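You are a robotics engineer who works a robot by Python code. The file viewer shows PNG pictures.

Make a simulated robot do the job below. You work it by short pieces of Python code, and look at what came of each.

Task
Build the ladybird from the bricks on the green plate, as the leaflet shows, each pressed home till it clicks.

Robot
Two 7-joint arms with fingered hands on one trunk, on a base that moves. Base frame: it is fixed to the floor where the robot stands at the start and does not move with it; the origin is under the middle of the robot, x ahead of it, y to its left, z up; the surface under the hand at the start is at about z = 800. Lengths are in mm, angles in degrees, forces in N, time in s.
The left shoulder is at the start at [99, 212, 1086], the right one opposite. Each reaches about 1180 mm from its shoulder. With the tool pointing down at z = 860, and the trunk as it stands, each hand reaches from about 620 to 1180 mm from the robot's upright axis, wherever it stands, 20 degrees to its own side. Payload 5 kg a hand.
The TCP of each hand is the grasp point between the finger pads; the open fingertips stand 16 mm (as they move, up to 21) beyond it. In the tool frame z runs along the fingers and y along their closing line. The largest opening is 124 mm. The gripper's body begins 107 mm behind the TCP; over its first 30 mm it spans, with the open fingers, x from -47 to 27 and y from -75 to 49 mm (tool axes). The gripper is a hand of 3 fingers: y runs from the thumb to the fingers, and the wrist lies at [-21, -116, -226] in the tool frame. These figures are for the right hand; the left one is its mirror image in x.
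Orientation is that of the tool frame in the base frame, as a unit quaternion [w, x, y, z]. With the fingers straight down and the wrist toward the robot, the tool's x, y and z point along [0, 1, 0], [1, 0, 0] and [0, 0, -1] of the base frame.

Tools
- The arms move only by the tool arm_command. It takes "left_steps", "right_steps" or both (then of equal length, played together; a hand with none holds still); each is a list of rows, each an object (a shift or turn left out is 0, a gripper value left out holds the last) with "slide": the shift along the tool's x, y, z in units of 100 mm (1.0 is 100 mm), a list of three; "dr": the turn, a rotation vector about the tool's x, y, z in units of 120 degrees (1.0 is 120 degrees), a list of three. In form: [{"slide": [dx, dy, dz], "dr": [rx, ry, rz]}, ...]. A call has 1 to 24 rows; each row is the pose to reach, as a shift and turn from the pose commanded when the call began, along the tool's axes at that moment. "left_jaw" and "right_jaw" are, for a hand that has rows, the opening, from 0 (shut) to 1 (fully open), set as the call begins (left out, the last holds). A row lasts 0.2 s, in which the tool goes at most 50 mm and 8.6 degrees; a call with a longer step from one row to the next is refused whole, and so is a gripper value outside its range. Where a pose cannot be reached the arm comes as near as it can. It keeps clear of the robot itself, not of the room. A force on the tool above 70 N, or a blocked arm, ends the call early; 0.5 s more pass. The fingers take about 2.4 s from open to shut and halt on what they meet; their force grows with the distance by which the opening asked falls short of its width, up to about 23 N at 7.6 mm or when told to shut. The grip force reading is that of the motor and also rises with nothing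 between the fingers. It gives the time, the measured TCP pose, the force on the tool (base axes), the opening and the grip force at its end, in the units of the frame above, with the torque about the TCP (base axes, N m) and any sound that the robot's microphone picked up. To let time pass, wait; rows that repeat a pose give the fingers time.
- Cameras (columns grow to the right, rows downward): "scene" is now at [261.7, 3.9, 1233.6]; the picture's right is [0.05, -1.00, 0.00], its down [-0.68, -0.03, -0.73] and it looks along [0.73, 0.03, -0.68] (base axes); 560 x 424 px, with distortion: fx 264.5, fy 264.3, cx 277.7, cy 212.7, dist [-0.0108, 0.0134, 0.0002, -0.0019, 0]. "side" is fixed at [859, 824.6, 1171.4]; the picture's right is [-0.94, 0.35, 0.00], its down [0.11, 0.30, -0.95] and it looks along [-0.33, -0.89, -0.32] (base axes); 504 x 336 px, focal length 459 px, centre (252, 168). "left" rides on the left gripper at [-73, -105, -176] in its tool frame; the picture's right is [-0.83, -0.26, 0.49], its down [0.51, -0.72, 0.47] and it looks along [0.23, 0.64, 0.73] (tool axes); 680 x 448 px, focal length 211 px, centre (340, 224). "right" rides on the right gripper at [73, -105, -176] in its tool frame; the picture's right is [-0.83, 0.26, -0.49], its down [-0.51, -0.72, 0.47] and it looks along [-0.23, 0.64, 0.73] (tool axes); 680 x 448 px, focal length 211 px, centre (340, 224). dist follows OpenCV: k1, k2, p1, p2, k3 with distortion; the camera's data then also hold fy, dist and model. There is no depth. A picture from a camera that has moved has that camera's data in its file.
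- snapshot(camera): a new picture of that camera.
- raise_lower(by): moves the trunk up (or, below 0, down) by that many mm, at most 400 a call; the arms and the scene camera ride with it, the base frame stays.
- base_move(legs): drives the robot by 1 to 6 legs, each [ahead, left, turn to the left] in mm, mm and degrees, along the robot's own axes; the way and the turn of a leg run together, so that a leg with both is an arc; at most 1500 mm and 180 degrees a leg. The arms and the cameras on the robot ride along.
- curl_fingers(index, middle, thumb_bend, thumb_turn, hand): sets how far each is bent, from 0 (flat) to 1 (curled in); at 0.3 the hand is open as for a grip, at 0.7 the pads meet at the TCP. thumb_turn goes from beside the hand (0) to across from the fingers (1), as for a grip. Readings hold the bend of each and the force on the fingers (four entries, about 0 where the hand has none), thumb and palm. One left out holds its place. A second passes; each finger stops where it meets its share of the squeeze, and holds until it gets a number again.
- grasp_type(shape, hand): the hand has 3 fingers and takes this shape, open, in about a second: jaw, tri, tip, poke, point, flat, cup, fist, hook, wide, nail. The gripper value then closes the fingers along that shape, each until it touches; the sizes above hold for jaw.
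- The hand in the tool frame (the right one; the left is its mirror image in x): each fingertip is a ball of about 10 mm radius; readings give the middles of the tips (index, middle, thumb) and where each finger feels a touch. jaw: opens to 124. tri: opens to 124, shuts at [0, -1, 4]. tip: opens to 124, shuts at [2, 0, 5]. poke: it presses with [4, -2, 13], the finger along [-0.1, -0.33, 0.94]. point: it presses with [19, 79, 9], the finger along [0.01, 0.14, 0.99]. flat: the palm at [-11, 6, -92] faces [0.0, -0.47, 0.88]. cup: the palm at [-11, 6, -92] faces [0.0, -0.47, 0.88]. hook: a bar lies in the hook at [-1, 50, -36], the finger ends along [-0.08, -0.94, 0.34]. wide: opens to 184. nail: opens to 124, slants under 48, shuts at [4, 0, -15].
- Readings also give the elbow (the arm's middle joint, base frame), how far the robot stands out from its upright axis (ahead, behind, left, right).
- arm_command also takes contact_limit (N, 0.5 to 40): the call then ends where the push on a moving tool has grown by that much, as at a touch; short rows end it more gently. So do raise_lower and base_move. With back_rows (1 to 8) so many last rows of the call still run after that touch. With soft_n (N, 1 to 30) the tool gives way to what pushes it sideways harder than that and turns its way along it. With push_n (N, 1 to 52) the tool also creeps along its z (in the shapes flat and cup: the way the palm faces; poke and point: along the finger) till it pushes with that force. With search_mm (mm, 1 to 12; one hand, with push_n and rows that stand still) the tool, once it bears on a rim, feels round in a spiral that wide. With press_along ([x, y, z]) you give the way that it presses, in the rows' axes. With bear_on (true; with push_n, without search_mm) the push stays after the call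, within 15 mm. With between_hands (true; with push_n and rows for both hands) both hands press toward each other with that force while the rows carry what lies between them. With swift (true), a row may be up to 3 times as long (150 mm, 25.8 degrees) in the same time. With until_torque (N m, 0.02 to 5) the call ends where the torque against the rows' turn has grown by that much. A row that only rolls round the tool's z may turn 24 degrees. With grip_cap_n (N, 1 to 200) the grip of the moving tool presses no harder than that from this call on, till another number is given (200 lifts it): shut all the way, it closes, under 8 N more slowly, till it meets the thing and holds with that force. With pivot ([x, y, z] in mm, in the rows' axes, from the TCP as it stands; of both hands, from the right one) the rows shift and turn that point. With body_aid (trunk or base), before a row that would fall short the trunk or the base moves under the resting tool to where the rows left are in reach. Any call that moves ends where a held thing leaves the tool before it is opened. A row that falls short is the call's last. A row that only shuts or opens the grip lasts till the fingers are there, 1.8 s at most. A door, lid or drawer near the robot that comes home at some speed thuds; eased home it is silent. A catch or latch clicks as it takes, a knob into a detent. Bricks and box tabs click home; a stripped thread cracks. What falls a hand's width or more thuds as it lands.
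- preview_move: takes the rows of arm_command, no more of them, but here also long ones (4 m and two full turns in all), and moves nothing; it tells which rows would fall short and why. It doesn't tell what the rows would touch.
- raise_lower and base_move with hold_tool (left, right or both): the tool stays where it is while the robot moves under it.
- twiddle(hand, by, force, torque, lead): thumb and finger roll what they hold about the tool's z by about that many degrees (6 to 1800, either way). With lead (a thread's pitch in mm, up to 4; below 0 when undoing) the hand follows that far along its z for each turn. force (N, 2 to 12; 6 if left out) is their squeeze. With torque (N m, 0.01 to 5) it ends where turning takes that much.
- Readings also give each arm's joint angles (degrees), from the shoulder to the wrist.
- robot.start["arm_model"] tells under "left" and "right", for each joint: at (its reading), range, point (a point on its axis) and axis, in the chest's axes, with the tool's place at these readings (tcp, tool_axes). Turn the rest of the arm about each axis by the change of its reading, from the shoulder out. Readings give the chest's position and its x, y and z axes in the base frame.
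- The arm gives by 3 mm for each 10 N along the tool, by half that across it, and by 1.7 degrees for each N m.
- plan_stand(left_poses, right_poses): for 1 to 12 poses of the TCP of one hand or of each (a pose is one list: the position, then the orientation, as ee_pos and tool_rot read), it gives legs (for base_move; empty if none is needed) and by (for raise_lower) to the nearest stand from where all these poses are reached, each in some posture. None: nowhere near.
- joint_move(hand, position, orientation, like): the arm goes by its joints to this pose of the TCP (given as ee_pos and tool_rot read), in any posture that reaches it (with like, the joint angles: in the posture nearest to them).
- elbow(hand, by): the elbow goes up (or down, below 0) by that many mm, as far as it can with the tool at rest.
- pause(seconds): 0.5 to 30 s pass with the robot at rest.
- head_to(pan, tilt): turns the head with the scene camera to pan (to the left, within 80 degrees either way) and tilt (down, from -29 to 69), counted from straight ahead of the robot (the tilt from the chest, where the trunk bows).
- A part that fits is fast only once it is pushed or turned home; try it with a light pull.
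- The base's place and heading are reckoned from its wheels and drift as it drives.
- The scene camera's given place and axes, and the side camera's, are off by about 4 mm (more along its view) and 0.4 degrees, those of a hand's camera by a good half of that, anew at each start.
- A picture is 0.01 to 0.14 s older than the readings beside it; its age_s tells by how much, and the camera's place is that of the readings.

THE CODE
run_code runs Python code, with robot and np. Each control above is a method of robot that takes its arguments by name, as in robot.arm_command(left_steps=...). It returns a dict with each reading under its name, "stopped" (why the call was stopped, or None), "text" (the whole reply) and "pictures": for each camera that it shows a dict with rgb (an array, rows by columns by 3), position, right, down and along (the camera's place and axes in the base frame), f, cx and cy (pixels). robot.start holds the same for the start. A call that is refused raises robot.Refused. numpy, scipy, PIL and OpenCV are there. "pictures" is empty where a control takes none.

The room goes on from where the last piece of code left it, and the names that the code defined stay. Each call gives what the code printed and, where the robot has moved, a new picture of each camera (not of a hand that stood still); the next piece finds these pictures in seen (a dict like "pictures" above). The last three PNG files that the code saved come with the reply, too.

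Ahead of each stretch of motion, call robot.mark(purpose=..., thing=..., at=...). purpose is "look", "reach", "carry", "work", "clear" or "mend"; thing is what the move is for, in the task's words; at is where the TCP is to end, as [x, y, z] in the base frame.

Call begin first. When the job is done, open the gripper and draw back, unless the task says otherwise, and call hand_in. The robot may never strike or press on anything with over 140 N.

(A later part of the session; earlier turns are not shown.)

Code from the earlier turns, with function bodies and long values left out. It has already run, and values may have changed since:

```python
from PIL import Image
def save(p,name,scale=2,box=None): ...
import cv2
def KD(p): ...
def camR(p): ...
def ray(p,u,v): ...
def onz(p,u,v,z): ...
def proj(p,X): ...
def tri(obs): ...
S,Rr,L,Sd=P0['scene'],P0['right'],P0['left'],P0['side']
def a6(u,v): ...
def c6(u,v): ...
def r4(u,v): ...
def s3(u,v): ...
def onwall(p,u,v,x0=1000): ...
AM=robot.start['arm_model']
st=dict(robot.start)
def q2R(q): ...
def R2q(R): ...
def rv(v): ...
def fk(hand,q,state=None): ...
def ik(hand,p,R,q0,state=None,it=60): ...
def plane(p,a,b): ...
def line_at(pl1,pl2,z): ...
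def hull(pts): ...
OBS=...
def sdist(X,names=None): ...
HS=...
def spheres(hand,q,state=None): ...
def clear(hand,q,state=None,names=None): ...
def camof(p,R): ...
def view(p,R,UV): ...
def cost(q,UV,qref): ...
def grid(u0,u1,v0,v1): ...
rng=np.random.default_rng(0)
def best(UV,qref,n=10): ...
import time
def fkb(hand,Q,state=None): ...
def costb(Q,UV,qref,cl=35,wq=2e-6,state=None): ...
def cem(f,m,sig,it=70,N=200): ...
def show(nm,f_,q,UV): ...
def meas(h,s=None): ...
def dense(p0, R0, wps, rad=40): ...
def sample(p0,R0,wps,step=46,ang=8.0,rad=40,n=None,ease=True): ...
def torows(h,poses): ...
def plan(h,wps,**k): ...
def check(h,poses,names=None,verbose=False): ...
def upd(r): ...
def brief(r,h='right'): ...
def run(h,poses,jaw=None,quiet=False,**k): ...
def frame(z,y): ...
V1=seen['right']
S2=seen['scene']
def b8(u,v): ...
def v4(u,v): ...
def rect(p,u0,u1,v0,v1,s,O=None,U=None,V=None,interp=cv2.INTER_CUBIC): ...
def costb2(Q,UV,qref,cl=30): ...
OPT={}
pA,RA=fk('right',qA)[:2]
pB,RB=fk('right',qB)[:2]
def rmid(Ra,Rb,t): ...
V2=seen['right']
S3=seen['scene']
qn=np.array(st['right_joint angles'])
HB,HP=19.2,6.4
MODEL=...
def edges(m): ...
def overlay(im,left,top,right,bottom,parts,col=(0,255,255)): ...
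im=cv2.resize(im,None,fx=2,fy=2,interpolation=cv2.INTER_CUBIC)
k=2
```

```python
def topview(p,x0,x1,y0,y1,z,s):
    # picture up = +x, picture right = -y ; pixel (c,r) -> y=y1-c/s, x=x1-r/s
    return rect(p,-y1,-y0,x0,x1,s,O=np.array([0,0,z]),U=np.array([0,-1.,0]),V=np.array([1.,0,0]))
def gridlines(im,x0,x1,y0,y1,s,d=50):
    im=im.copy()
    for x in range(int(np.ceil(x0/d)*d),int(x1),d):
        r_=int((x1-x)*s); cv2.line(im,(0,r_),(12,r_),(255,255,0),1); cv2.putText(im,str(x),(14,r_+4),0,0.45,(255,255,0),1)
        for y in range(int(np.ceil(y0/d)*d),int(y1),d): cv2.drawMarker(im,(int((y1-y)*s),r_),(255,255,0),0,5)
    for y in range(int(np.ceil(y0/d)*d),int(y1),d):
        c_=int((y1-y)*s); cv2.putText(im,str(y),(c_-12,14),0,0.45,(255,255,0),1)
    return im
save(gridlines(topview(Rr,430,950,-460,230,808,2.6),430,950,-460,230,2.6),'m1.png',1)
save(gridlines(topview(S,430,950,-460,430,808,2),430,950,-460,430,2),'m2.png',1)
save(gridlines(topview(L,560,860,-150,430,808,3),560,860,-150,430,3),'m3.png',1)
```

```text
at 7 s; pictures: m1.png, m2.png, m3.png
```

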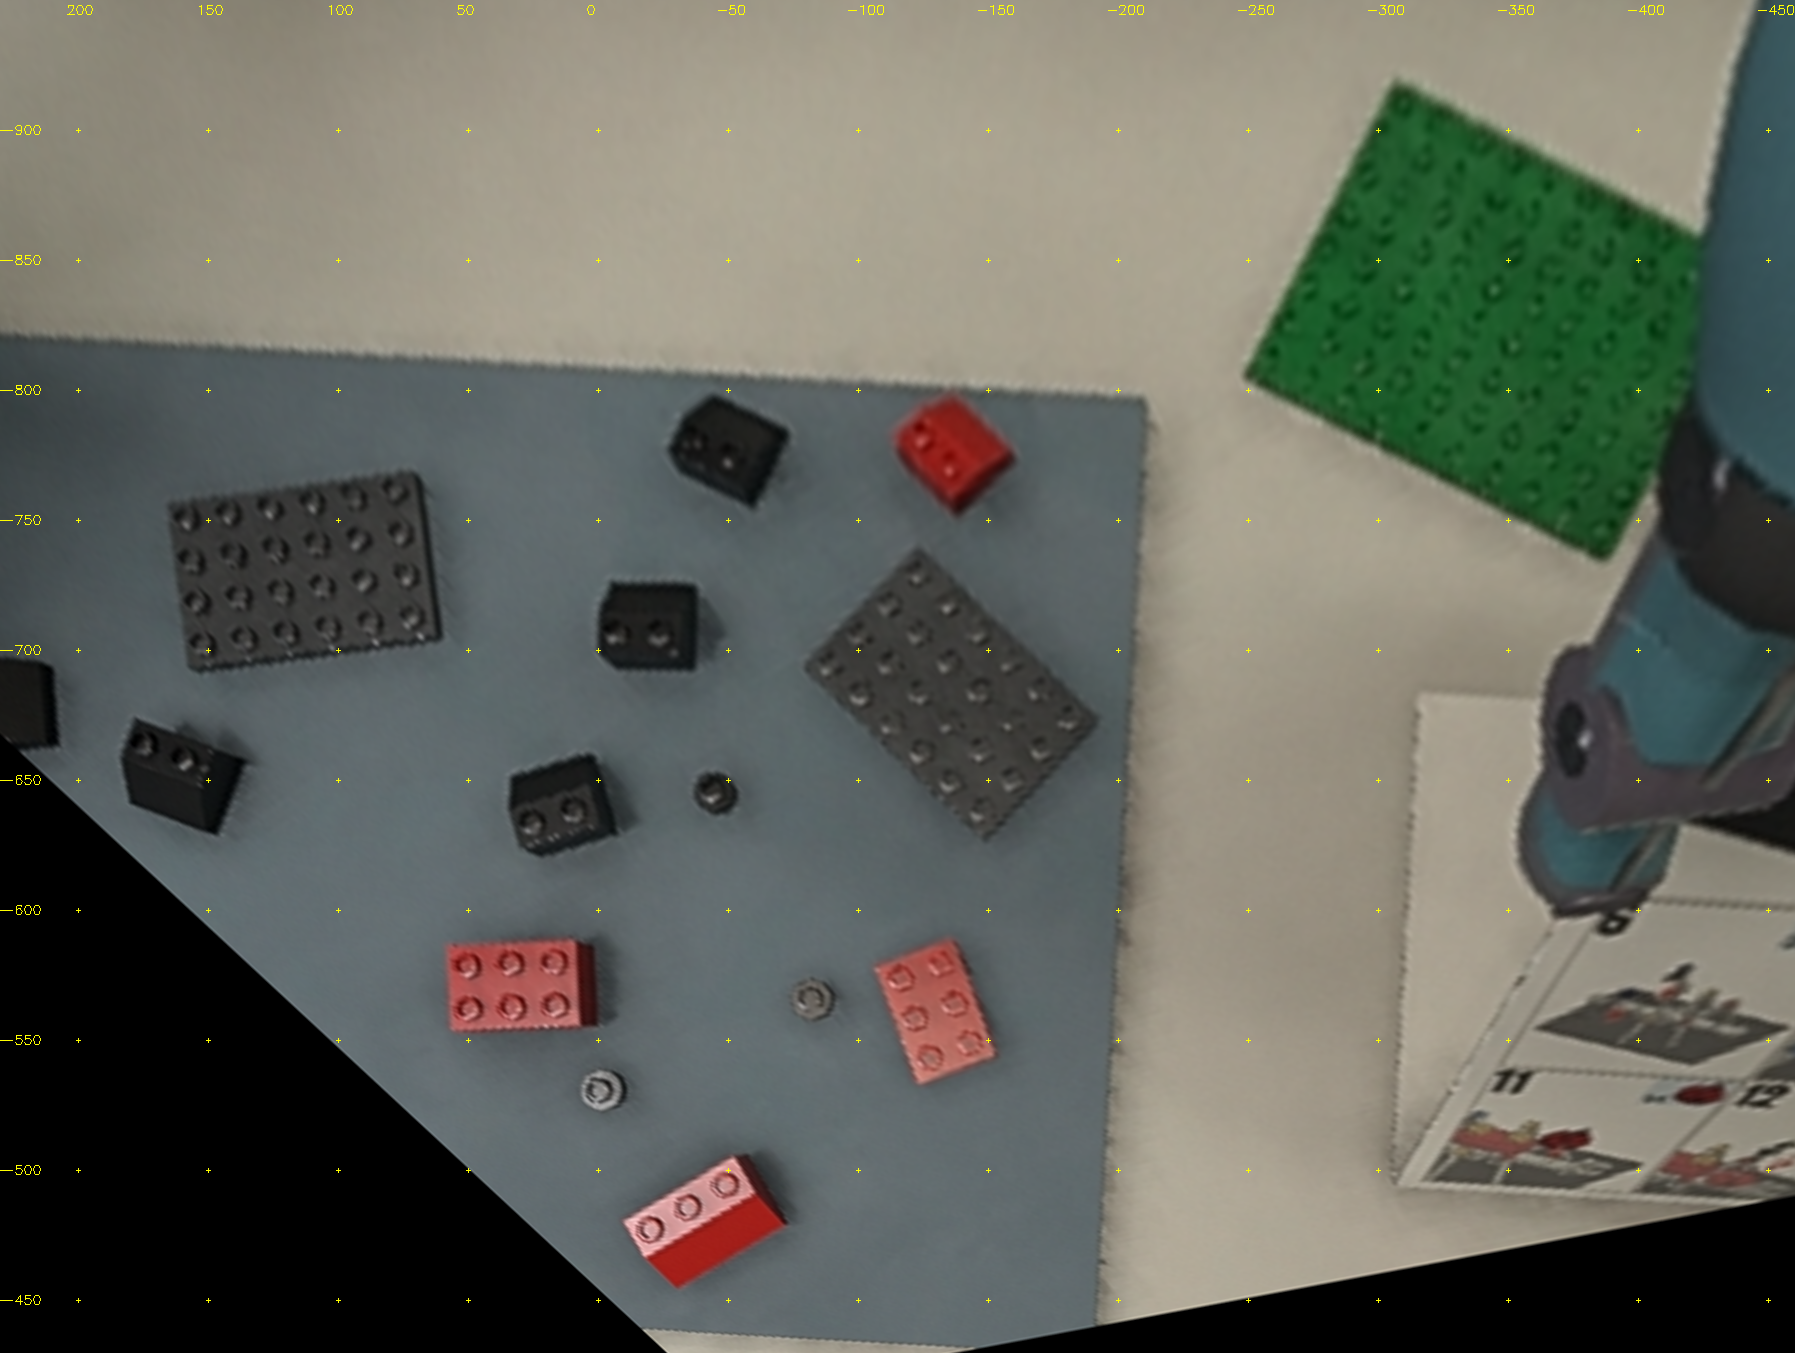

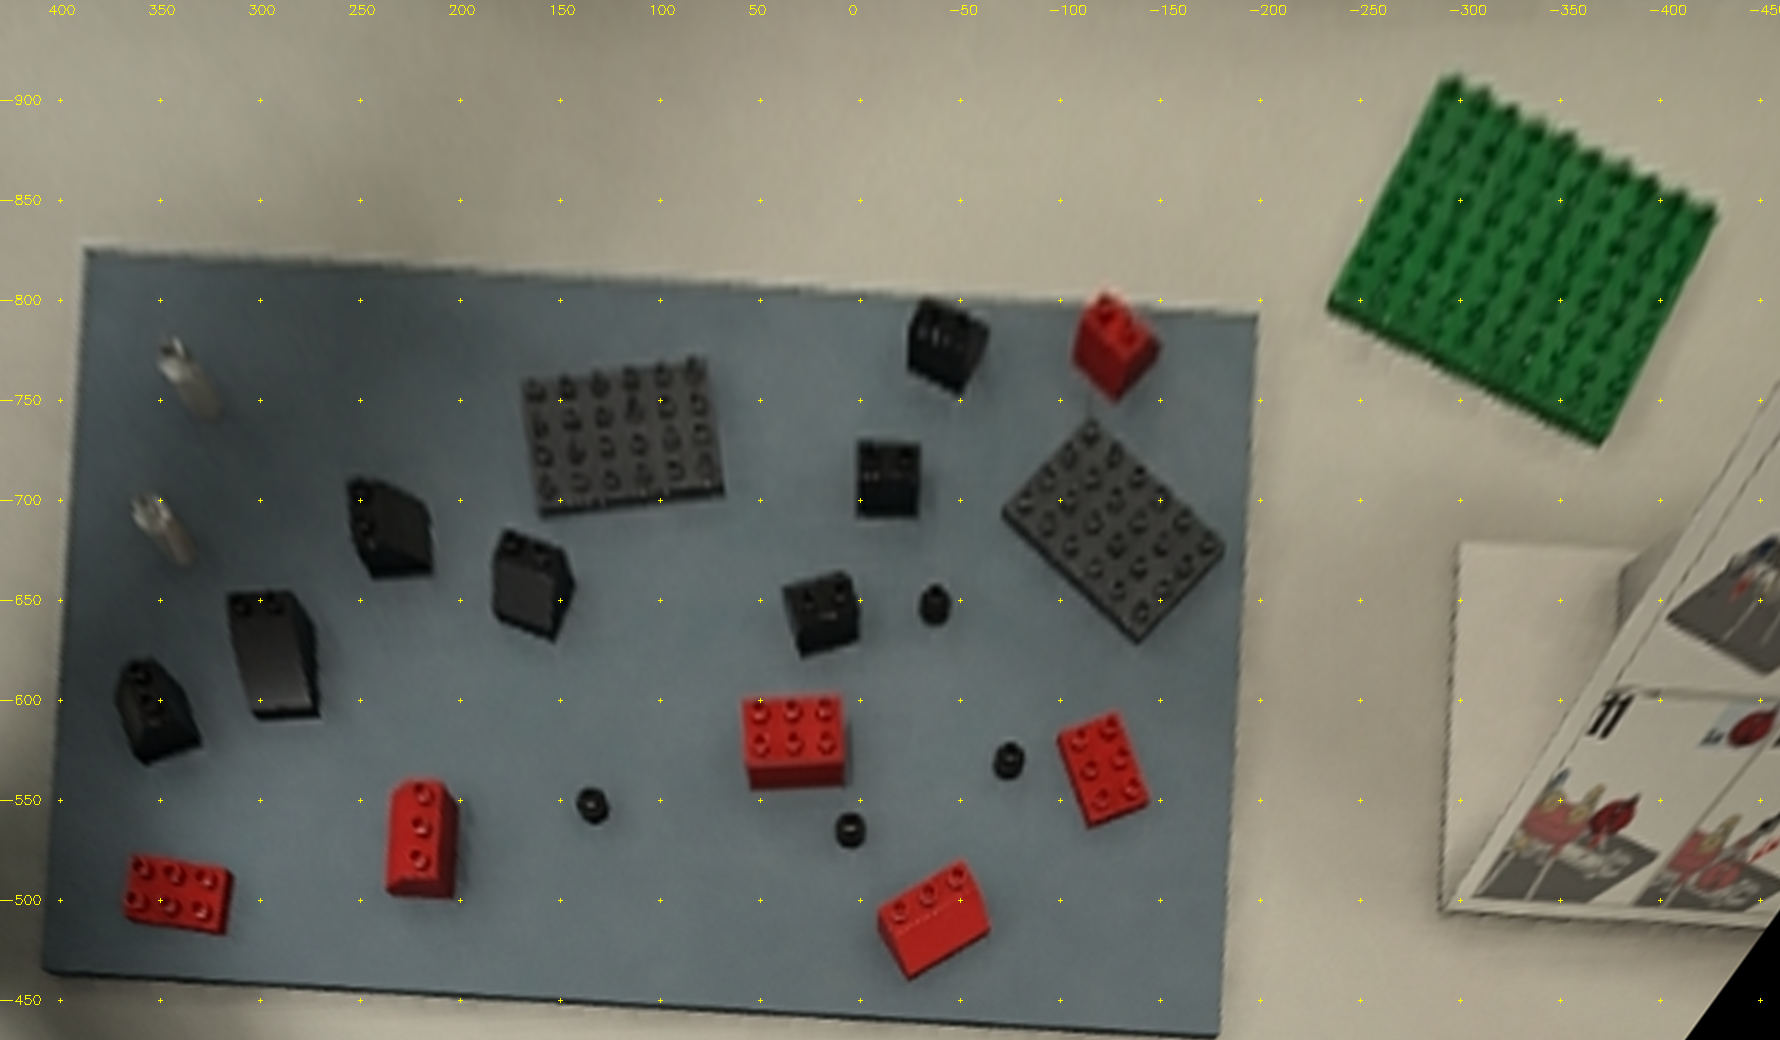

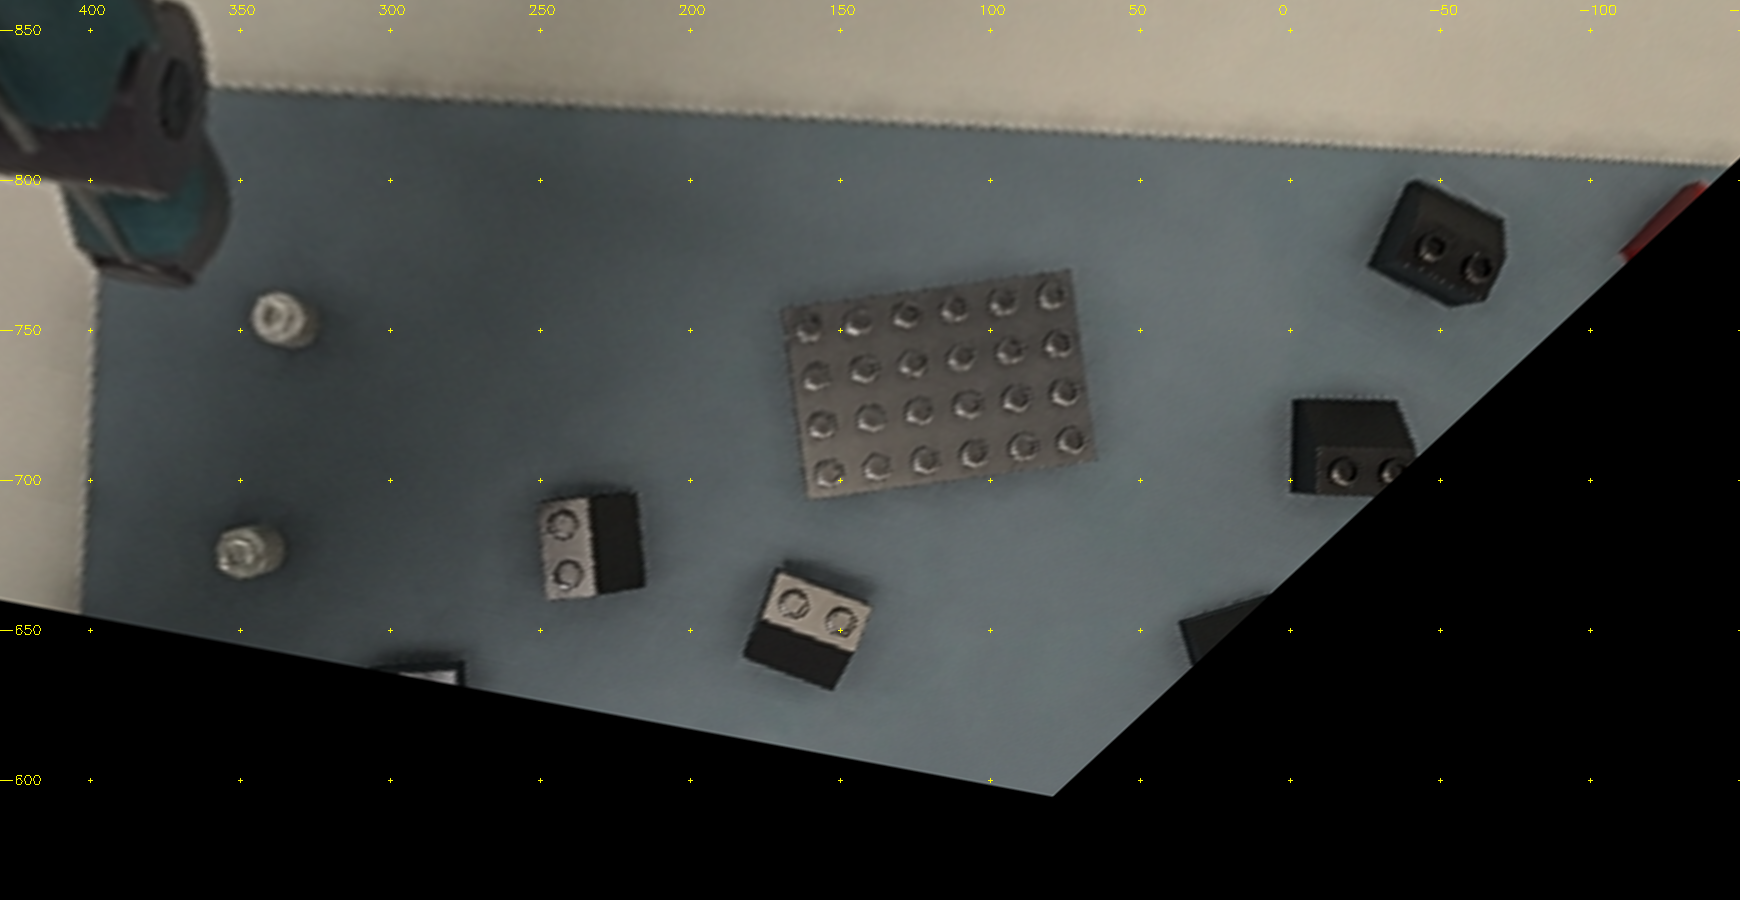

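```python
lib='''
import numpy as np, cv2
from scipy.spatial.transform import Rotation as Rot
HB,HP,LIP,SR,SH=19.2,6.4,3.4,4.8,3.4
def _prism(w,prof):
    n=len(prof); A=[np.array([-w/2,y,z]) for y,z in prof]; B=[np.array([w/2,y,z]) for y,z in prof]
    F=[np.array(A),np.array(B)]+[np.array([A[k],A[(k+1)%n],B[(k+1)%n],B[k]]) for k in range(n)]
    c=np.mean(A+B,0); out=[]
    for f in F:
        nn=np.cross(f[1]-f[0],f[2]-f[1]); nn/=np.linalg.norm(nn)
        if nn@(f.mean(0)-c)<0: nn=-nn
        out.append((f,nn))
    return out
def _studs(nx,ys,z): return [((i-(nx-1)/2)*16,y,z,SR,SH) for i in range(nx) for y in ys]
G=0.2
def _box(nx,ny,h):
    d=ny*8-G; return dict(faces=_prism(nx*16-2*G,[(-d,0),(d,0),(d,h),(-d,h)]),cyl=_studs(nx,[(j-(ny-1)/2)*16 for j in range(ny)],h),h=h,size=(nx*16,ny*16))
def _slope(nx,ny):
    d=ny*8-G; return dict(faces=_prism(nx*16-2*G,[(-d,0),(d,0),(d,LIP),(-ny*8+16,HB),(-d,HB)]),cyl=_studs(nx,[-ny*8+8],HB),h=HB,size=(nx*16,ny*16))
PART=dict(leg=_slope(2,2),tail=_slope(2,2),side=_slope(3,2),head=_slope(2,3),brick=_box(3,2,HB),top=_box(3,2,HP),grey=_box(6,4,HP),green=_box(10,8,HP),
  eye=dict(faces=[],cyl=[(0,0,0,7.8,HB),(0,0,HB,SR,SH)],h=HB,size=(16,16)),spot=dict(faces=[],cyl=[(0,0,0,7.8,HP),(0,0,HP,SR,SH)],h=HP,size=(16,16)))
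def Rz(a):
    a=np.radians(a); return np.array([[np.cos(a),-np.sin(a),0],[np.sin(a),np.cos(a),0],[0,0,1.]])
def camM(p):
    if '_R' not in p:
        u,s,vt=np.linalg.svd(np.array([p['right'],p['down'],p['along']],float)); p['_R']=u@vt
    return p['_R']
def pj(p,X):
    c=(np.asarray(X,float)-p['position'])@camM(p).T; x=c[...,0]/c[...,2]; y=c[...,1]/c[...,2]
    if 'dist' in p:
        k1,k2,p1,p2,k3=p['dist']; r2=x*x+y*y; f=1+k1*r2+k2*r2*r2
        x,y=x*f+2*p1*x*y+p2*(r2+2*x*x),y*f+p1*(r2+2*y*y)+2*p2*x*y
    return np.stack([x*p['f']+p['cx'],y*p.get('fy',p['f'])+p['cy']],-1)   # pixel (0,0) spans 0..1
_t=np.linspace(0,2*np.pi,20,endpoint=False); CIRC=np.stack([np.cos(_t),np.sin(_t),0*_t],1)
def polys(p,kind,t,R):
    """visible polygons, back to front: (label, uv)"""
    P=PART[kind]; o=R.T@(np.asarray(p['position'])-t); out=[]
    for k,(f,n) in enumerate(P['faces']):
        if n@(o-f[0])>0: out.append((k,pj(p,f@R.T+t)))
    C=np.array(P['cyl']); d=np.linalg.norm(C[:,:2]-o[:2],axis=1)-1000*C[:,2]
    lo=C[:,None,:3]+C[:,3,None,None]*CIRC; hi=lo+C[:,4,None,None]*np.array([0,0,1.])
    a=pj(p,lo@R.T+t); b=pj(p,hi@R.T+t)
    for k in np.argsort(-d):
        big=C[k,3]>6
        out.append((10+2*big,cv2.convexHull(np.vstack([a[k],b[k]]).astype('f4'))[:,0]))
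        out.append((11+2*big,b[k]))
    return out
def raster(pl,box,ss=6,blur=0.5):
    x0,y0,x1,y1=box; lab=np.zeros(((y1-y0)*ss,(x1-x0)*ss),np.uint8); keys={}
    for k,uv in pl:
        i=keys.setdefault(k,len(keys)+1)
        cv2.fillConvexPoly(lab,np.round(((uv-[x0,y0])*ss-.5)*16).astype(np.int32),i,cv2.LINE_8,4)
    cov={}
    for k,i in keys.items():
        m=cv2.resize((lab==i).astype('f4'),(x1-x0,y1-y0),interpolation=cv2.INTER_AREA)
        cov[k]=cv2.GaussianBlur(m,(0,0),blur) if blur else m
    return cov
def bbox(p,pl,m):
    uv=np.vstack([u for k,u in pl]); H,W=p['rgb'].shape[:2]
    return (int(max(0,uv[:,0].min()-m)),int(max(0,uv[:,1].min()-m)),int(min(W,uv[:,0].max()+m+1)),int(min(H,uv[:,1].max()+m+1)))
def fit(views,scene,x0,steps,it=8,margin=4,blur=0.5,ss=6,hub=12.,verbose=False,prior=None,gain=None):
    """views: [(picture, mask or None)]; scene(x,p) -> polygon list; per-face colours are solved for"""
    x=np.array(x0,float); steps=np.array(steps,float); x0=x.copy()
    for n in range(it):
        JJ=[];rr=[]
        for p,mask in views:
            pl=scene(x,p); box=bbox(p,pl,margin+2); a,b,c,d=box
            if c-a<4 or d-b<4: continue
            img=p['rgb'][b:d,a:c].astype('f4')
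            if blur>0.6: img=cv2.GaussianBlur(img,(0,0),np.sqrt(blur**2-0.25))
            cov=raster(pl,box,ss,blur); tot=sum(cov.values())
            w=cv2.dilate((tot>0.5).astype('u1'),cv2.getStructuringElement(cv2.MORPH_ELLIPSE,(2*margin+1,2*margin+1))).astype('f4')
            if mask is not None: w*=mask[b:d,a:c]
            sel=w>0
            if sel.sum()<20: continue
            yy,xx=np.mgrid[-1:1:(d-b)*1j,-1:1:(c-a)*1j]; keys=list(cov)
            def design(cov):
                z=np.zeros_like(tot); cs=[cov.get(k,z) for k in keys]; t=sum(cs); bg=1-t
                return np.stack([v[sel] for v in cs+[bg,bg*xx,bg*yy,t*xx,t*yy]],1)
            A=design(cov); Y=img[sel]; ww=w[sel].copy()
            for _ in range(3):
                Aw=A*ww[:,None]; Hh=A.T@Aw+1e-2*np.eye(A.shape[1]); col=np.linalg.solve(Hh,Aw.T@Y)
                res=Y-A@col; e=np.sqrt((res**2).mean(1)); ww=w[sel]/(1+(e/hub)**2)
            Aw=A*ww[:,None]; Hh=A.T@Aw+1e-2*np.eye(A.shape[1]); J=[]
            for k in range(len(x)):
                dx=np.zeros(len(x)); dx[k]=steps[k]
                D=(design(raster(scene(x+dx,p),box,ss,blur))-design(raster(scene(x-dx,p),box,ss,blur)))@col/2
                D-=A@np.linalg.solve(Hh,Aw.T@D); J.append((D*np.sqrt(ww)[:,None]).ravel())
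            JJ.append(np.array(J).T); rr.append((res*np.sqrt(ww)[:,None]).ravel())
        J=np.vstack(JJ); r=np.concatenate(rr); H=J.T@J; g=J.T@r; s2=(r**2).mean()*12
        if prior is not None:
            pw=s2*(steps/np.array(prior))**2; H=H+np.diag(pw); g=g-pw*(x-x0)/steps
        dx=np.linalg.solve(H+1e-6*np.eye(len(x)),g)*(gain or 1.3); mx=np.abs(dx).max()
        if mx>6: dx*=6/mx
        x+=dx*steps
        if verbose: print(n,x,np.sqrt((r**2).mean()))
        if mx<0.05: break
    return x,np.sqrt((r**2).mean()),np.sqrt(np.diag(np.linalg.inv(H+1e-6*np.eye(len(x))))*s2)*steps
def draw(p,pl,scale=8,m=12,box=None,gamma=0.75,col=(0,255,255),both=True):
    box=box or bbox(p,pl,m); a,b,c,d=box
    im=(255*(p['rgb'][b:d,a:c]/255.)**gamma).astype('u1'); im=cv2.resize(im,None,fx=scale,fy=scale,interpolation=cv2.INTER_CUBIC); o=im.copy()
    for k,uv in pl:
        if k in (10,) : continue
        cv2.polylines(o,[np.round(((uv-[a,b])*scale-.5)*16).astype(np.int32)],True,col,1,cv2.LINE_AA,4)
    return np.hstack([im,o]) if both else o
def sheet(ims,W=1800):
    rows=[];cur=[];w=0
    for i in ims:
        if cur and w+i.shape[1]>W: rows.append(cur);cur=[];w=0
        cur.append(i);w+=i.shape[1]
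    rows.append(cur); W=max(sum(i.shape[1] for i in r) for r in rows)
    out=np.zeros((sum(max(i.shape[0] for i in r) for r in rows),W,3),'u1'); y=0
    for r in rows:
        x=0
        for i in r: out[y:y+i.shape[0],x:x+i.shape[1]]=i; x+=i.shape[1]
        y+=max(i.shape[0] for i in r)
    return out
'''
open('vlib.py','w').write(lib); exec(lib)
# yaw = heading of local x; the low side of a slope points to yaw+90
B={'A':['leg',779,-46,-115],'B':['leg',711,-18,-90],'C':['leg',641,15,-73],'D':['leg',651,160,68],'E':['leg',679,232,-174],'F':['leg',588,348,15],
 'tail':['tail',775,-135,-135],'head':['head',615,288,88],'side1':['side',483,-41,120],'side2':['side',525,217,0],'brick':['brick',571,27,-88],
 'top1':['top',562,-129,20],'top2':['top',503,340,-96],'grey1':['grey',732,116,-82],'grey2':['grey',684,-135,46],
 'eye1':['eye',752,332,0],'eye2':['eye',676,344,0],'spot1':['spot',645,-44,0],'spot2':['spot',566,-82,0],'spot3':['spot',531,-1,0],'spot4':['spot',545,132,0]}
ZM=804.
def onmat(kind,z=None): return lambda x,p: polys(p,kind,np.array([x[0],x[1],ZM if z is None else z]),Rz(x[2] if len(x)>2 else 0))
for nm,p in (('L',L),('R',Rr),('S',S)):
    f=lambda x,p: polys(p,'grey',x[:3],Rz(x[3]))
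    x,e,s_=fit([(p,None)],f,[732,116,804,-82],[.4,.4,.6,.5],blur=1.2); x,e,s_=fit([(p,None)],f,x,[.3,.3,.6,.4]); print(nm,x,e,s_)
ims=[]; FITS={}
for k,(kind,x_,y_,a_) in B.items():
    out=[]
    for nm,p in (('L',L),('R',Rr),('S',S),('Sd',Sd)):
        uv=pj(p,[x_,y_,810]); H_,W_=p['rgb'].shape[:2]
        if not(12<uv[0]<W_-12 and 12<uv[1]<H_-12): continue
        n=2 if kind in('eye','spot') else 3
        x,e,s_=fit([(p,None)],onmat(kind),[x_,y_,a_][:n],[.8,.8,2][:n],blur=1.5,hub=40); x,e,s_=fit([(p,None)],onmat(kind),x,[.5,.5,1.2][:n])
        FITS[k,nm]=x; out.append(f'{nm} {x.round(1)}')
        if nm=='S' or (nm=='Sd' and k in('F','side2','head')): ims.append(draw(p,onmat(kind)(x,p),5,5))
    print(k,*out)
Image.fromarray(sheet(ims)).save('f1.png')
```

```text
L [731.73 118.13 807.3  -82.52] 5.138894651057082 [0.07 0.08 0.36 0.11]
R [730.61 113.42 803.34 -82.48] 4.937276453784692 [0.1  0.16 0.27 0.08]
S [738.53 120.42 797.46 -82.8 ] 4.472813221179602 [0.25 0.1  0.25 0.13]
A L [ 779.4  -48.4 -115.9] R [ 777.2  -52.3 -114.9] S [ 777.4  -44.4 -115.9] Sd [ 777.8  -48.5 -116.5]
B L [711.2 -18.  -91.4] R [709.8 -21.6 -90.6] S [711.5 -14.3 -91.4] Sd [710.3 -18.2 -92. ]
C R [641.   12.9 -73.2] S [644.1  20.1 -73.6] Sd [641.3  16.  -74.3]
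D L [650.5 162.   69.4] R [649.6 158.2  69.4] S [651.4 163.4  68.7] Sd [649.4 159.6  69.1]
E L [ 679.   231.8 -174.7] S [ 680.9  231.1 -174.4] Sd [ 678.8  229.4 -174.3]
F S [590.2 352.1  19.1] Sd [586.1 349.6  21.7]
tail R [ 774.6 -138.  -134.3] S [ 775.1 -128.6 -132.3] Sd [ 775.3 -132.3 -135.3]
head S [615.2 289.2  91.8] Sd [614.  287.1  93.6]
side1 R [480.8 -43.5 120.5] S [486.6 -36.3 121.2] Sd [482.8 -39.  119.8]
side2 S [526.8 219.1  -3.4] Sd [522.5 215.6  -2.4]
brick R [570.   26.1 -87.6] S [573.3  32.5 -86.5] Sd [571.4  29.5 -88.1]
top1 R [ 561.3 -129.9   20.2] S [ 565.5 -121.4   20. ] Sd [ 563.2 -124.5   20.6]
top2 S [502.9 341.2 -98.3] Sd [498.5 339.1 -98.5]
grey1 L [732.  117.6 -82.6] R [730.4 113.  -82.5] S [731.6 118.7 -82.7] Sd [730.8 115.7 -82.4]
grey2 R [ 683.2 -135.9   46.3] S [ 685.1 -127.    46.4] Sd [ 684.4 -130.2   46.3]
eye1 L [752.8 332.6] S [748.  332.5] Sd [752.  329.2]
eye2 L [676.9 344.2] S [678.1 342.2] Sd [676.6 341.3]
spot1 R [644.5 -45.3] S [648.  -37.5] Sd [640.9 -45.6]
spot2 R [566.  -82.1] S [570.7 -74.5] Sd [565.6 -79.1]
spot3 R [530.9  -1.7] S [536.2   4.8] Sd [533.7  -4.1]
spot4 S [546.8 133.7] Sd [544.2 130.1]
at 7 s; pictures: f1.png
```

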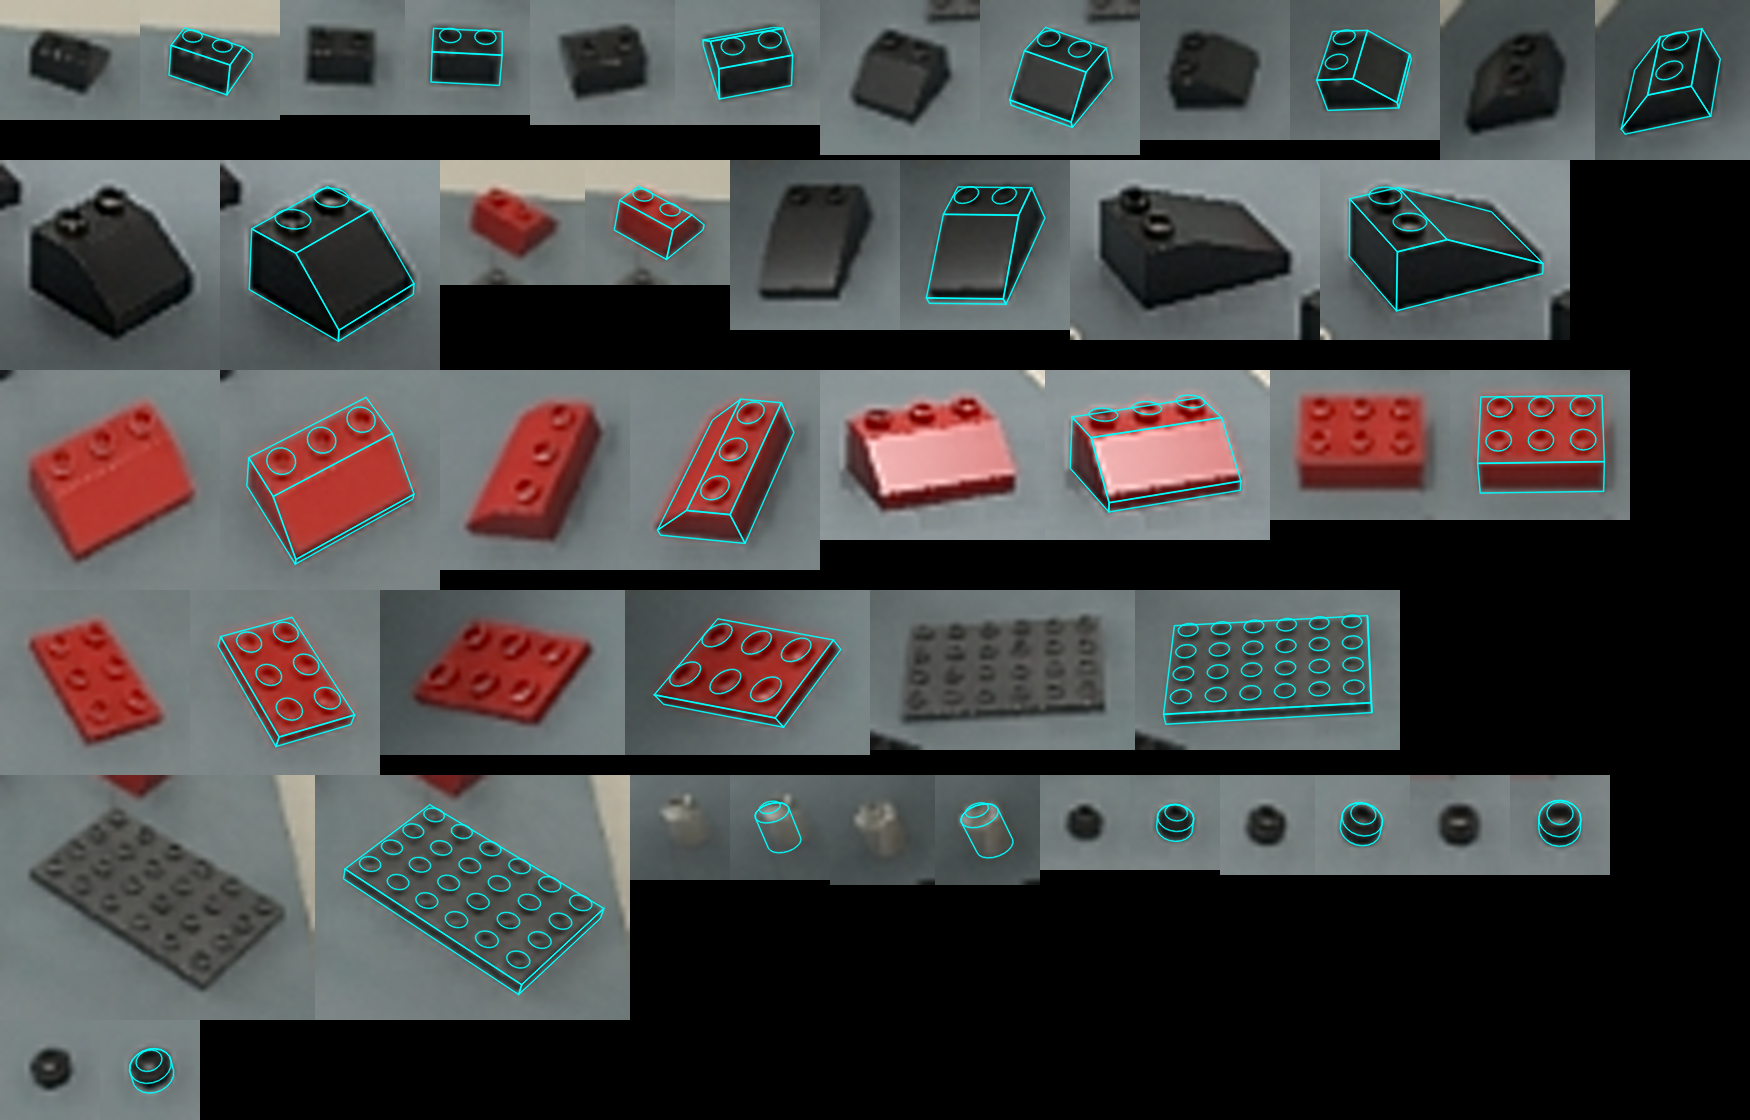

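```python
for k in B:
    ws={'L':3,'R':1.5,'S':1,'Sd':1}; v=[(FITS[k,n],w) for n,w in ws.items() if (k,n) in FITS]
    m=sum(x*w for x,w in v)/sum(w for x,w in v); B[k][1:1+len(m)]=[float(round(a,1)) for a in m]
print(B)
ZT=801.
g=lambda x,p: polys(p,'green',np.array([x[0],x[1],ZT]),Rz(x[2]))
for nm,p,x0 in (('S',S,[828,-336,-116]),('S2',S2,[828,-336,-116]),('Sd',Sd,[832,-334,-116]),('R',Rr,[832,-348,-116])):
    mk=None
    if nm=='R':
        mk=np.ones((448,680),'f4'); cv2.fillPoly(mk,[np.array([(318,325),(343,290),(350,260),(375,232),(440,230),(440,330)])],0)
    x,e,s_=fit([(p,mk)],g,x0,[1,1,.6],blur=1.5,hub=40); x,e,s_=fit([(p,mk)],g,x,[.5,.5,.4]); print(nm,x,e)
PL=np.array([831,-339,-116.5])
def Rtool(psi,lean=0,tilt=0):
    a=np.radians(psi); R=frame((0,0,-1),(np.cos(a),np.sin(a),0))
    return R@rv([np.radians(tilt),0,0])@rv([0,np.radians(lean),0])
def cell(i,j,z=0,PLp=None):
    P=PL if PLp is None else PLp
    return np.array([P[0],P[1],ZT+HP])+Rz(P[2])@np.array([i*16-80,j*16-64,z])
ql=np.array(st['left_joint angles'])
def swing(hand,p,R,state=None,n=14):
    out=[]; lo_,hi_=np.array(AM[hand]['range']).T
    for k in range(n):
        qs=np.clip(ql+rng.normal(size=7)*[25,25,35,10,60,20,80],lo_,hi_)
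        q,e=ik(hand,p,R,qs,state,it=80)
        if e<1: out.append(q)
    return out
def qual(q,state=None):
    c=clear('left',q,state,['ant','wall','lb']); C,r_,p,R=spheres('left',q,state)
    return min(min(v[0] for v in c.values()),(C[10:,2]-r_[10:]).min()-830)
def rep(nm,p,R,state=None):
    qs=swing('left',p,R,state)
    if not qs: print(nm,'NONE'); return
    q=max(qs,key=lambda q:min(qual(q,state),80)-0.3*np.abs(q-ql)[:5].mean()); print(nm,len(qs),q.round(0),'clear',round(qual(q,state)),'elb',fk('left',q,state)[2][3].round(0))
for lean in (0,25):
    for (i,j) in ((2,6.5),(8,6.5),(2,1.5),(8,1.5)): rep(f'place {i},{j} lean {lean}',cell(i,j,22),Rtool(-116.5,lean))
rep('place -26',cell(7,4,45),Rtool(-26.5))
for k,psi in (('A',-116),('B',-91),('C',-73),('D',-111),('E',5),('F',20),('F',-160),('tail',-134),('head',-88),('side1',-60),('side2',-3),('side2',177),('brick',2),('brick',-88),('top1',20),('top1',-160),('top2',-98),('grey1',-82),('grey2',-44),('spot3',-70),('spot4',-70),('eye2',-70)):
    for lean in ((0,25) if k in 'ABCDEF' else (0,)): rep(f'{k} {psi} lean {lean}',np.array([B[k][1],B[k][2],820]),Rtool(psi,lean))
```

```text
{'A': ['leg', 778.3, -48.7, -115.8], 'B': ['leg', 710.8, -18.3, -91.3], 'C': ['leg', 642.0, 15.8, -73.6], 'D': ['leg', 650.3, 161.0, 69.2], 'E': ['leg', 679.3, 231.2, -174.6], 'F': ['leg', 588.1, 350.9, 20.4], 'tail': ['tail', 774.9, -133.7, -134.0], 'head': ['head', 614.6, 288.1, 92.7], 'side1': ['side', 483.0, -40.1, 120.5], 'side2': ['side', 524.6, 217.4, -2.9], 'brick': ['brick', 571.4, 28.9, -87.4], 'top1': ['top', 563.0, -125.9, 20.3], 'top2': ['top', 500.7, 340.1, -98.4], 'grey1': ['grey', 731.4, 116.4, -82.6], 'grey2': ['grey', 684.1, -131.7, 46.3], 'eye1': ['eye', 751.7, 331.9, 0], 'eye2': ['eye', 677.1, 343.2, 0], 'spot1': ['spot',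 644.5, -43.1, 0], 'spot2': ['spot', 567.2, -79.1, 0], 'spot3': ['spot', 533.2, -0.5, 0], 'spot4': ['spot', 545.5, 131.9, 0]}
S [ 825.06 -333.63 -117.03] 6.234535539221267
S2 [ 827.43 -341.33 -117.1 ] 6.049575964069415
Sd [ 832.52 -326.28 -116.99] 7.377423525115209
R [ 826.88 -348.54 -117.12] 5.217374553237852
place 2,6.5 lean 0 NONE
place 8,6.5 lean 0 NONE
place 2,1.5 lean 0 11 [ 103.  -19.  -27.   43.   56. -101.  -73.] clear 39 elb [525.  45. 943.]
place 8,1.5 lean 0 13 [105. -23. -35.  40.  61. -95. -68.] clear 38 elb [512.   7. 958.]
place 2,6.5 lean 25 9 [106.  -9. -52.  49.  76. -72. -81.] clear 55 elb [548. 113. 952.]
place 8,6.5 lean 25 10 [114. -12. -72.  47.  92. -60. -75.] clear 51 elb [ 553.   82. 1004.]
place 2,1.5 lean 25 10 [106.   4. -63.  72.  82. -67. -67.] clear 41 elb [554. 212. 936.]
place 8,1.5 lean 25 10 [104.  -4. -62.  71.  75. -67. -61.] clear 17 elb [545. 144. 925.]
place -26 12 [100. -16. -52.  68.  23. -85.  32.] clear -5 elb [515.  55. 907.]
A -116 lean 0 11 [ 99.  16. -49.  76.  90. -97. -63.] clear 4 elb [528. 315. 899.]
A -116 lean 25 12 [ 158.   17. -145.   95.   11.   28.   50.] clear 114 elb [ 510.  332. 1305.]
B -91 lean 0 12 [125.  37. -94. 100. 109. -54. -35.] clear 122 elb [ 502.  473. 1079.]
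B -91 lean 25 12 [ 130.   42. -101.  116.   76.  -38.  -19.] clear 114 elb [ 478.  506. 1105.]
C -73 lean 0 12 [ 93.  41. -56. 118.  77. -74.  -6.] clear 5 elb [432. 502. 900.]
C -73 lean 25 13 [108.  46. -78. 130.  51. -64.   6.] clear 89 elb [439. 534. 984.]
D -111 lean 0 11 [122.  55. -89. 105. 120. -71. -67.] clear 122 elb [ 405.  581. 1065.]
D -111 lean 25 10 [100.  63. -66. 119. 103. -58. -72.] clear 96 elb [326. 624. 993.]
E 5 lean 0 14 [ 99.  62. -65. 128.  47. -84.  68.] clear 91 elb [334. 618. 986.]
E 5 lean 25 13 [ 108.   51.  -77.  126.   37. -107.   62.] clear 97 elb [417. 559. 995.]
F 20 lean 0 14 [ 78.  79. -45. 139.  46. -85.  76.] clear 114 elb [ 196.  677. 1018.]
F 20 lean 25 12 [  95.   65.  -63.  136.   37. -114.   67.] clear 86 elb [305. 632. 981.]
F -160 lean 0 11 [ 100.   61.  -62.  103.  114. -115. -111.] clear 96 elb [339. 616. 991.]
F -160 lean 25 9 [  88.   68.  -49.  104.  122. -103. -131.] clear 88 elb [272. 647. 983.]
tail -134 lean 0 9 [ 105.    5.  -55.   63.   93. -102.  -78.] clear 41 elb [554. 225. 936.]
head -88 lean 0 12 [115.  73. -82. 113. 115. -65. -55.] clear 122 elb [ 270.  660. 1059.]
side1 -60 lean 0 12 [106.  42. -77. 141.  58. -71.  38.] clear 72 elb [458. 507. 967.]
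side2 -3 lean 0 NONE
side2 177 lean 0 8 [ 105.   51.  -70.  117.  115. -115. -109.] clear 88 elb [409. 563. 983.]
brick 2 lean 0 10 [ 111.   39.  -82.  138.   44. -102.   93.] clear 97 elb [482. 485. 992.]
brick -88 lean 0 11 [ 96.  46. -60. 124.  87. -71. -18.] clear 31 elb [415. 535. 926.]
top1 20 lean 0 9 [ 120.   12.  -90.  123.   54. -115.  124.] clear 71 elb [ 571.  280. 1034.]
top1 -160 lean 0 8 [112.  17. -78.  97. 114. -92. -78.] clear 88 elb [556. 315. 983.]
top2 -98 lean 0 14 [ 53.  79. -17. 123. 115. -79. -64.] clear 109 elb [ 161.  681. 1005.]
grey1 -82 lean 0 14 [ 96.  44. -54. 101.  92. -76. -34.] clear 30 elb [424. 525. 925.]
grey2 -44 lean 0 13 [113.  27. -81. 112.  56. -69.  43.] clear 101 elb [532. 396. 997.]
spot3 -70 lean 0 10 [ 88.  42. -54. 134.  68. -78.   9.] clear -25 elb [407. 508. 870.]
spot4 -70 lean 0 12 [ 78.  58. -41. 133.  81. -73.  -7.] clear 6 elb [304. 603. 901.]
eye2 -70 lean 0 12 [ 77.  65. -33. 106.  98. -76. -41.] clear 46 elb [266. 637. 941.]
at 7 s; pictures: none, as the robot has not moved
```

```python
PL=np.array([829,-338,-117.])
def shifted(dy,dx=0):
    s=dict(st); s['chest position']=list(np.array(st['chest position'])+[dx,dy,0]); return s
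def score(q,state):
    lo_,hi_=np.array(AM['left']['range']).T
    return min(np.minimum(q-lo_,hi_-q).min(),q[3]-15)
TESTS=[(f'leg{i},{j} l{l}',cell(i,j,22),Rtool(-117,l)) for (i,j,l) in ((2,6.5,25),(5,6.5,20),(8,6.5,15),(2,1.5,5),(8,1.5,0))]+[('mid117',cell(4.5,5.5,45),Rtool(-117,15)),('grey',cell(3,4,25),Rtool(-27,-10)),('head',cell(6.7,4,45),Rtool(-27,-20))]
for k,psi,l in (('A',-116,25),('C',-73,15),('E',5,0),('F',20,15),('F',-160,0),('tail',-134,-10),('head',-88,-20),('side1',-60,10),('side2',-3,15),('brick',-88,10),('top1',20,10),('top1',-160,10),('top2',-98,15),('spot3',-70,0)):
    TESTS.append((f'{k} {psi} l{l}',np.array([B[k][1],B[k][2],820]),Rtool(psi,l)))
for nm,p,R in TESTS:
    o=[]
    for dy in (0,-120,-200,-280):
        s=shifted(dy); qs=swing('left',p,R,s,10)
        qs=[q for q in qs if fk('left',q,s)[2][3][2]>930]
        if not qs: o.append('   none     '); continue
        q=max(qs,key=lambda q:score(q,s)); c=clear('left',q,s,['ant','wall','lb'])
        o.append(f'm{score(q,s):3.0f} c{min(v[0] for v in c.values()):4d} ')
    print(f'{nm:18s}',*o)
def pose7(p,R): return [float(x) for x in p]+R2q(R)
print(robot.plan_stand(left_poses=[pose7(p,R) for nm,p,R in TESTS[:8]]+[pose7(*TESTS[i][1:]) for i in (15,16,18,20)])['text'])
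```

```text
leg2,6.5 l25       m 16 c  55  m 33 c  56  m 42 c  55  m 49 c  56 
leg5,6.5 l20       m 13 c  58  m 24 c  58  m 33 c  58  m 44 c  58 
leg8,6.5 l15       m  2 c  55  m 23 c  55  m 33 c  55  m 38 c  55 
leg2,1.5 l5        m 15 c  58  m 34 c  58  m 26 c  58  m 24 c  58 
leg8,1.5 l0        m  7 c  35  m 26 c  35  m 25 c  35  m 26 c  35 
mid117             m 11 c  52  m 28 c  52  m 32 c  52  m 33 c  52 
grey               m 21 c  31     none      m 45 c  31     none     
head               m 24 c  24  m 37 c  24  m 43 c  24  m 49 c  24 
A -116 l25            none      m 47 c 172  m 48 c 172     none     
C -73 l15          m 18 c 223  m 17 c 223  m 18 c 223  m 22 c 223 
E 5 l0                none      m 19 c 235  m 23 c 235  m 30 c 235 
F 20 l15           m  6 c 334  m 11 c 334  m 17 c 334  m 24 c 334 
F -160 l0          m  6 c 248  m  8 c 248  m  3 c 187  m  8 c 248 
tail -134 l-10     m 13 c  32  m  2 c  32  m 21 c  32  m  5 c  32 
head -88 l-20      m 33 c 247  m 27 c 246  m 10 c 247  m  8 c 247 
side1 -60 l10         none         none         none         none     
side2 -3 l15          none         none      m  0 c 372  m  6 c 372 
brick -88 l10         none      m 14 c 232  m 16 c 232     none     
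top1 20 l10        m  6 c  53  m 11 c  53  m  2 c  53  m  4 c  53 
top1 -160 l10      m 37 c 120     none         none      m 21 c 120 
top2 -98 l15       m 14 c 477  m 25 c 477  m 34 c 477  m 33 c 477 
spot3 -70 l0          none         none      m 10 c 207  m 14 c 207 
legs: [[75.0, -300.0, 0.0], [0.0, 0.0, -15.0]]
by: 200.0
at 7 s; pictures: scene, side
```

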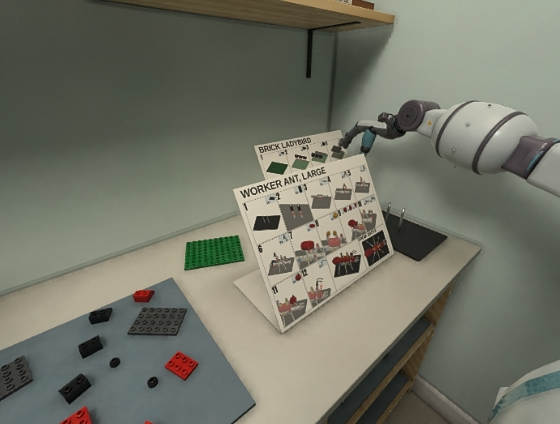

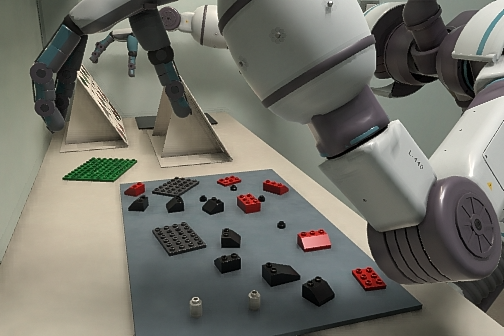

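```python
t0=time.time()
for dy in (0,-150,-250):
    print('--- as if base shifted',dy)
    for nm,p,R in TESTS:
        try:
            r_=robot.plan_stand(left_poses=[pose7(p-[0,dy,0],R)])
            if r_.get('legs') or r_.get('by') or r_.get('legs') is None: print(nm,r_.get('legs'),r_.get('by'))
        except Exception as e: print(nm,'ERR',e)
print(time.time()-t0)
```

```text
--- as if base shifted 0
leg2,6.5 l25 [[75.0, -150.0, 0.0]] 0.0
leg5,6.5 l20 [[75.0, -75.0, 0.0], [0.0, 0.0, -15.0]] 0.0
leg8,6.5 l15 [[75.0, -225.0, 0.0]] 0.0
leg2,1.5 l5 [[75.0, -150.0, 0.0]] 0.0
leg8,1.5 l0 [[75.0, -75.0, 0.0], [0.0, 0.0, -15.0]] 0.0
mid117 [[75.0, -75.0, 0.0], [0.0, 0.0, -15.0]] 0.0
grey [[75.0, 0.0, 0.0]] 0.0
head [[75.0, 0.0, 0.0]] 0.0
tail -134 l-10 [[75.0, -75.0, 0.0]] -100.0
side1 -60 l10 [] 100.0
side2 -3 l15 [[-75.0, 0.0, 0.0]] 0.0
--- as if base shifted -150
leg2,6.5 l25 [[75.0, 0.0, 0.0]] 0.0
leg5,6.5 l20 [[75.0, -75.0, 0.0]] 0.0
leg8,6.5 l15 [[75.0, -75.0, 0.0]] 0.0
leg2,1.5 l5 [[75.0, 0.0, 0.0]] 0.0
leg8,1.5 l0 [[75.0, -75.0, 0.0]] 0.0
mid117 [[75.0, -75.0, 0.0]] 0.0
tail -134 l-10 [[75.0, 0.0, 0.0]] 0.0
side1 -60 l10 [] 100.0
side2 -3 l15 [] 100.0
--- as if base shifted -250
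leg2,6.5 l25 [[75.0, 0.0, 0.0]] 0.0
leg5,6.5 l20 [[75.0, 0.0, 0.0]] 0.0
leg8,6.5 l15 [[75.0, 0.0, 0.0]] 0.0
leg2,1.5 l5 [[75.0, 0.0, 0.0]] 0.0
leg8,1.5 l0 [[75.0, 0.0, 0.0]] 0.0
mid117 [[75.0, 0.0, 0.0]] 0.0
tail -134 l-10 [[75.0, 0.0, 0.0]] 0.0
head -88 l-20 [] -100.0
side1 -60 l10 [] 100.0
24.61851716041565
at 7 s; pictures: scene, side
```

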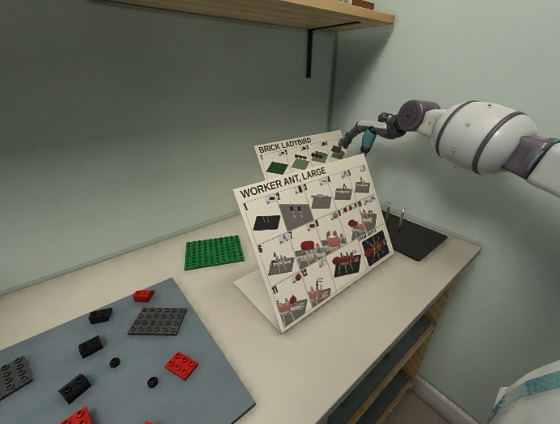

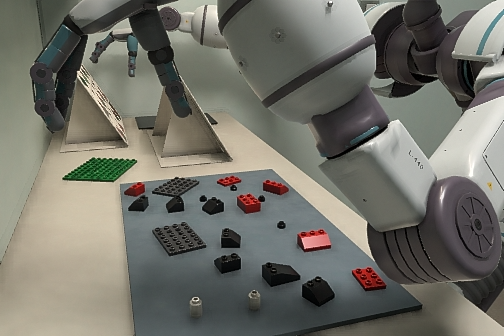

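```python
def prev(h,wps,dy=0,dx=0):
    poses=[(np.array(p,float)-[dx,dy,0],R) for p,R in wps]
    return robot.preview_move(**{h+'_steps':torows(h,poses)})['text']
for dy in (0,-150,-250):
    print('---',dy)
    for nm,p,R in TESTS[:8]:
        t=prev('left',[((700,0,900),Rtool(-70,10)),(p+[0,0,60],R),(p,R)],dy)
        print(nm,'|',t.split('\nleft fingertips')[0].replace('\n',' / ')[:330])
```

```text
--- 0
leg2,6.5 l25 | every row is in reach
leg5,6.5 l20 | every row is in reach
leg8,6.5 l15 | every row is in reach
leg2,1.5 l5 | every row is in reach
leg8,1.5 l0 | every row is in reach
mid117 | every row is in reach
grey | every row is in reach
head | every row is in reach
--- -150
leg2,6.5 l25 | every row is in reach
leg5,6.5 l20 | every row is in reach
leg8,6.5 l15 | every row is in reach
leg2,1.5 l5 | every row is in reach
leg8,1.5 l0 | every row is in reach
mid117 | every row is in reach
grey | every row is in reach
head | every row is in reach
--- -250
leg2,6.5 l25 | every row is in reach
leg5,6.5 l20 | every row is in reach
leg8,6.5 l15 | every row is in reach
leg2,1.5 l5 | every row is in reach
leg8,1.5 l0 | every row is in reach
mid117 | every row is in reach
grey | every row is in reach
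head | every row is in reach
at 7 s; pictures: scene, side
```

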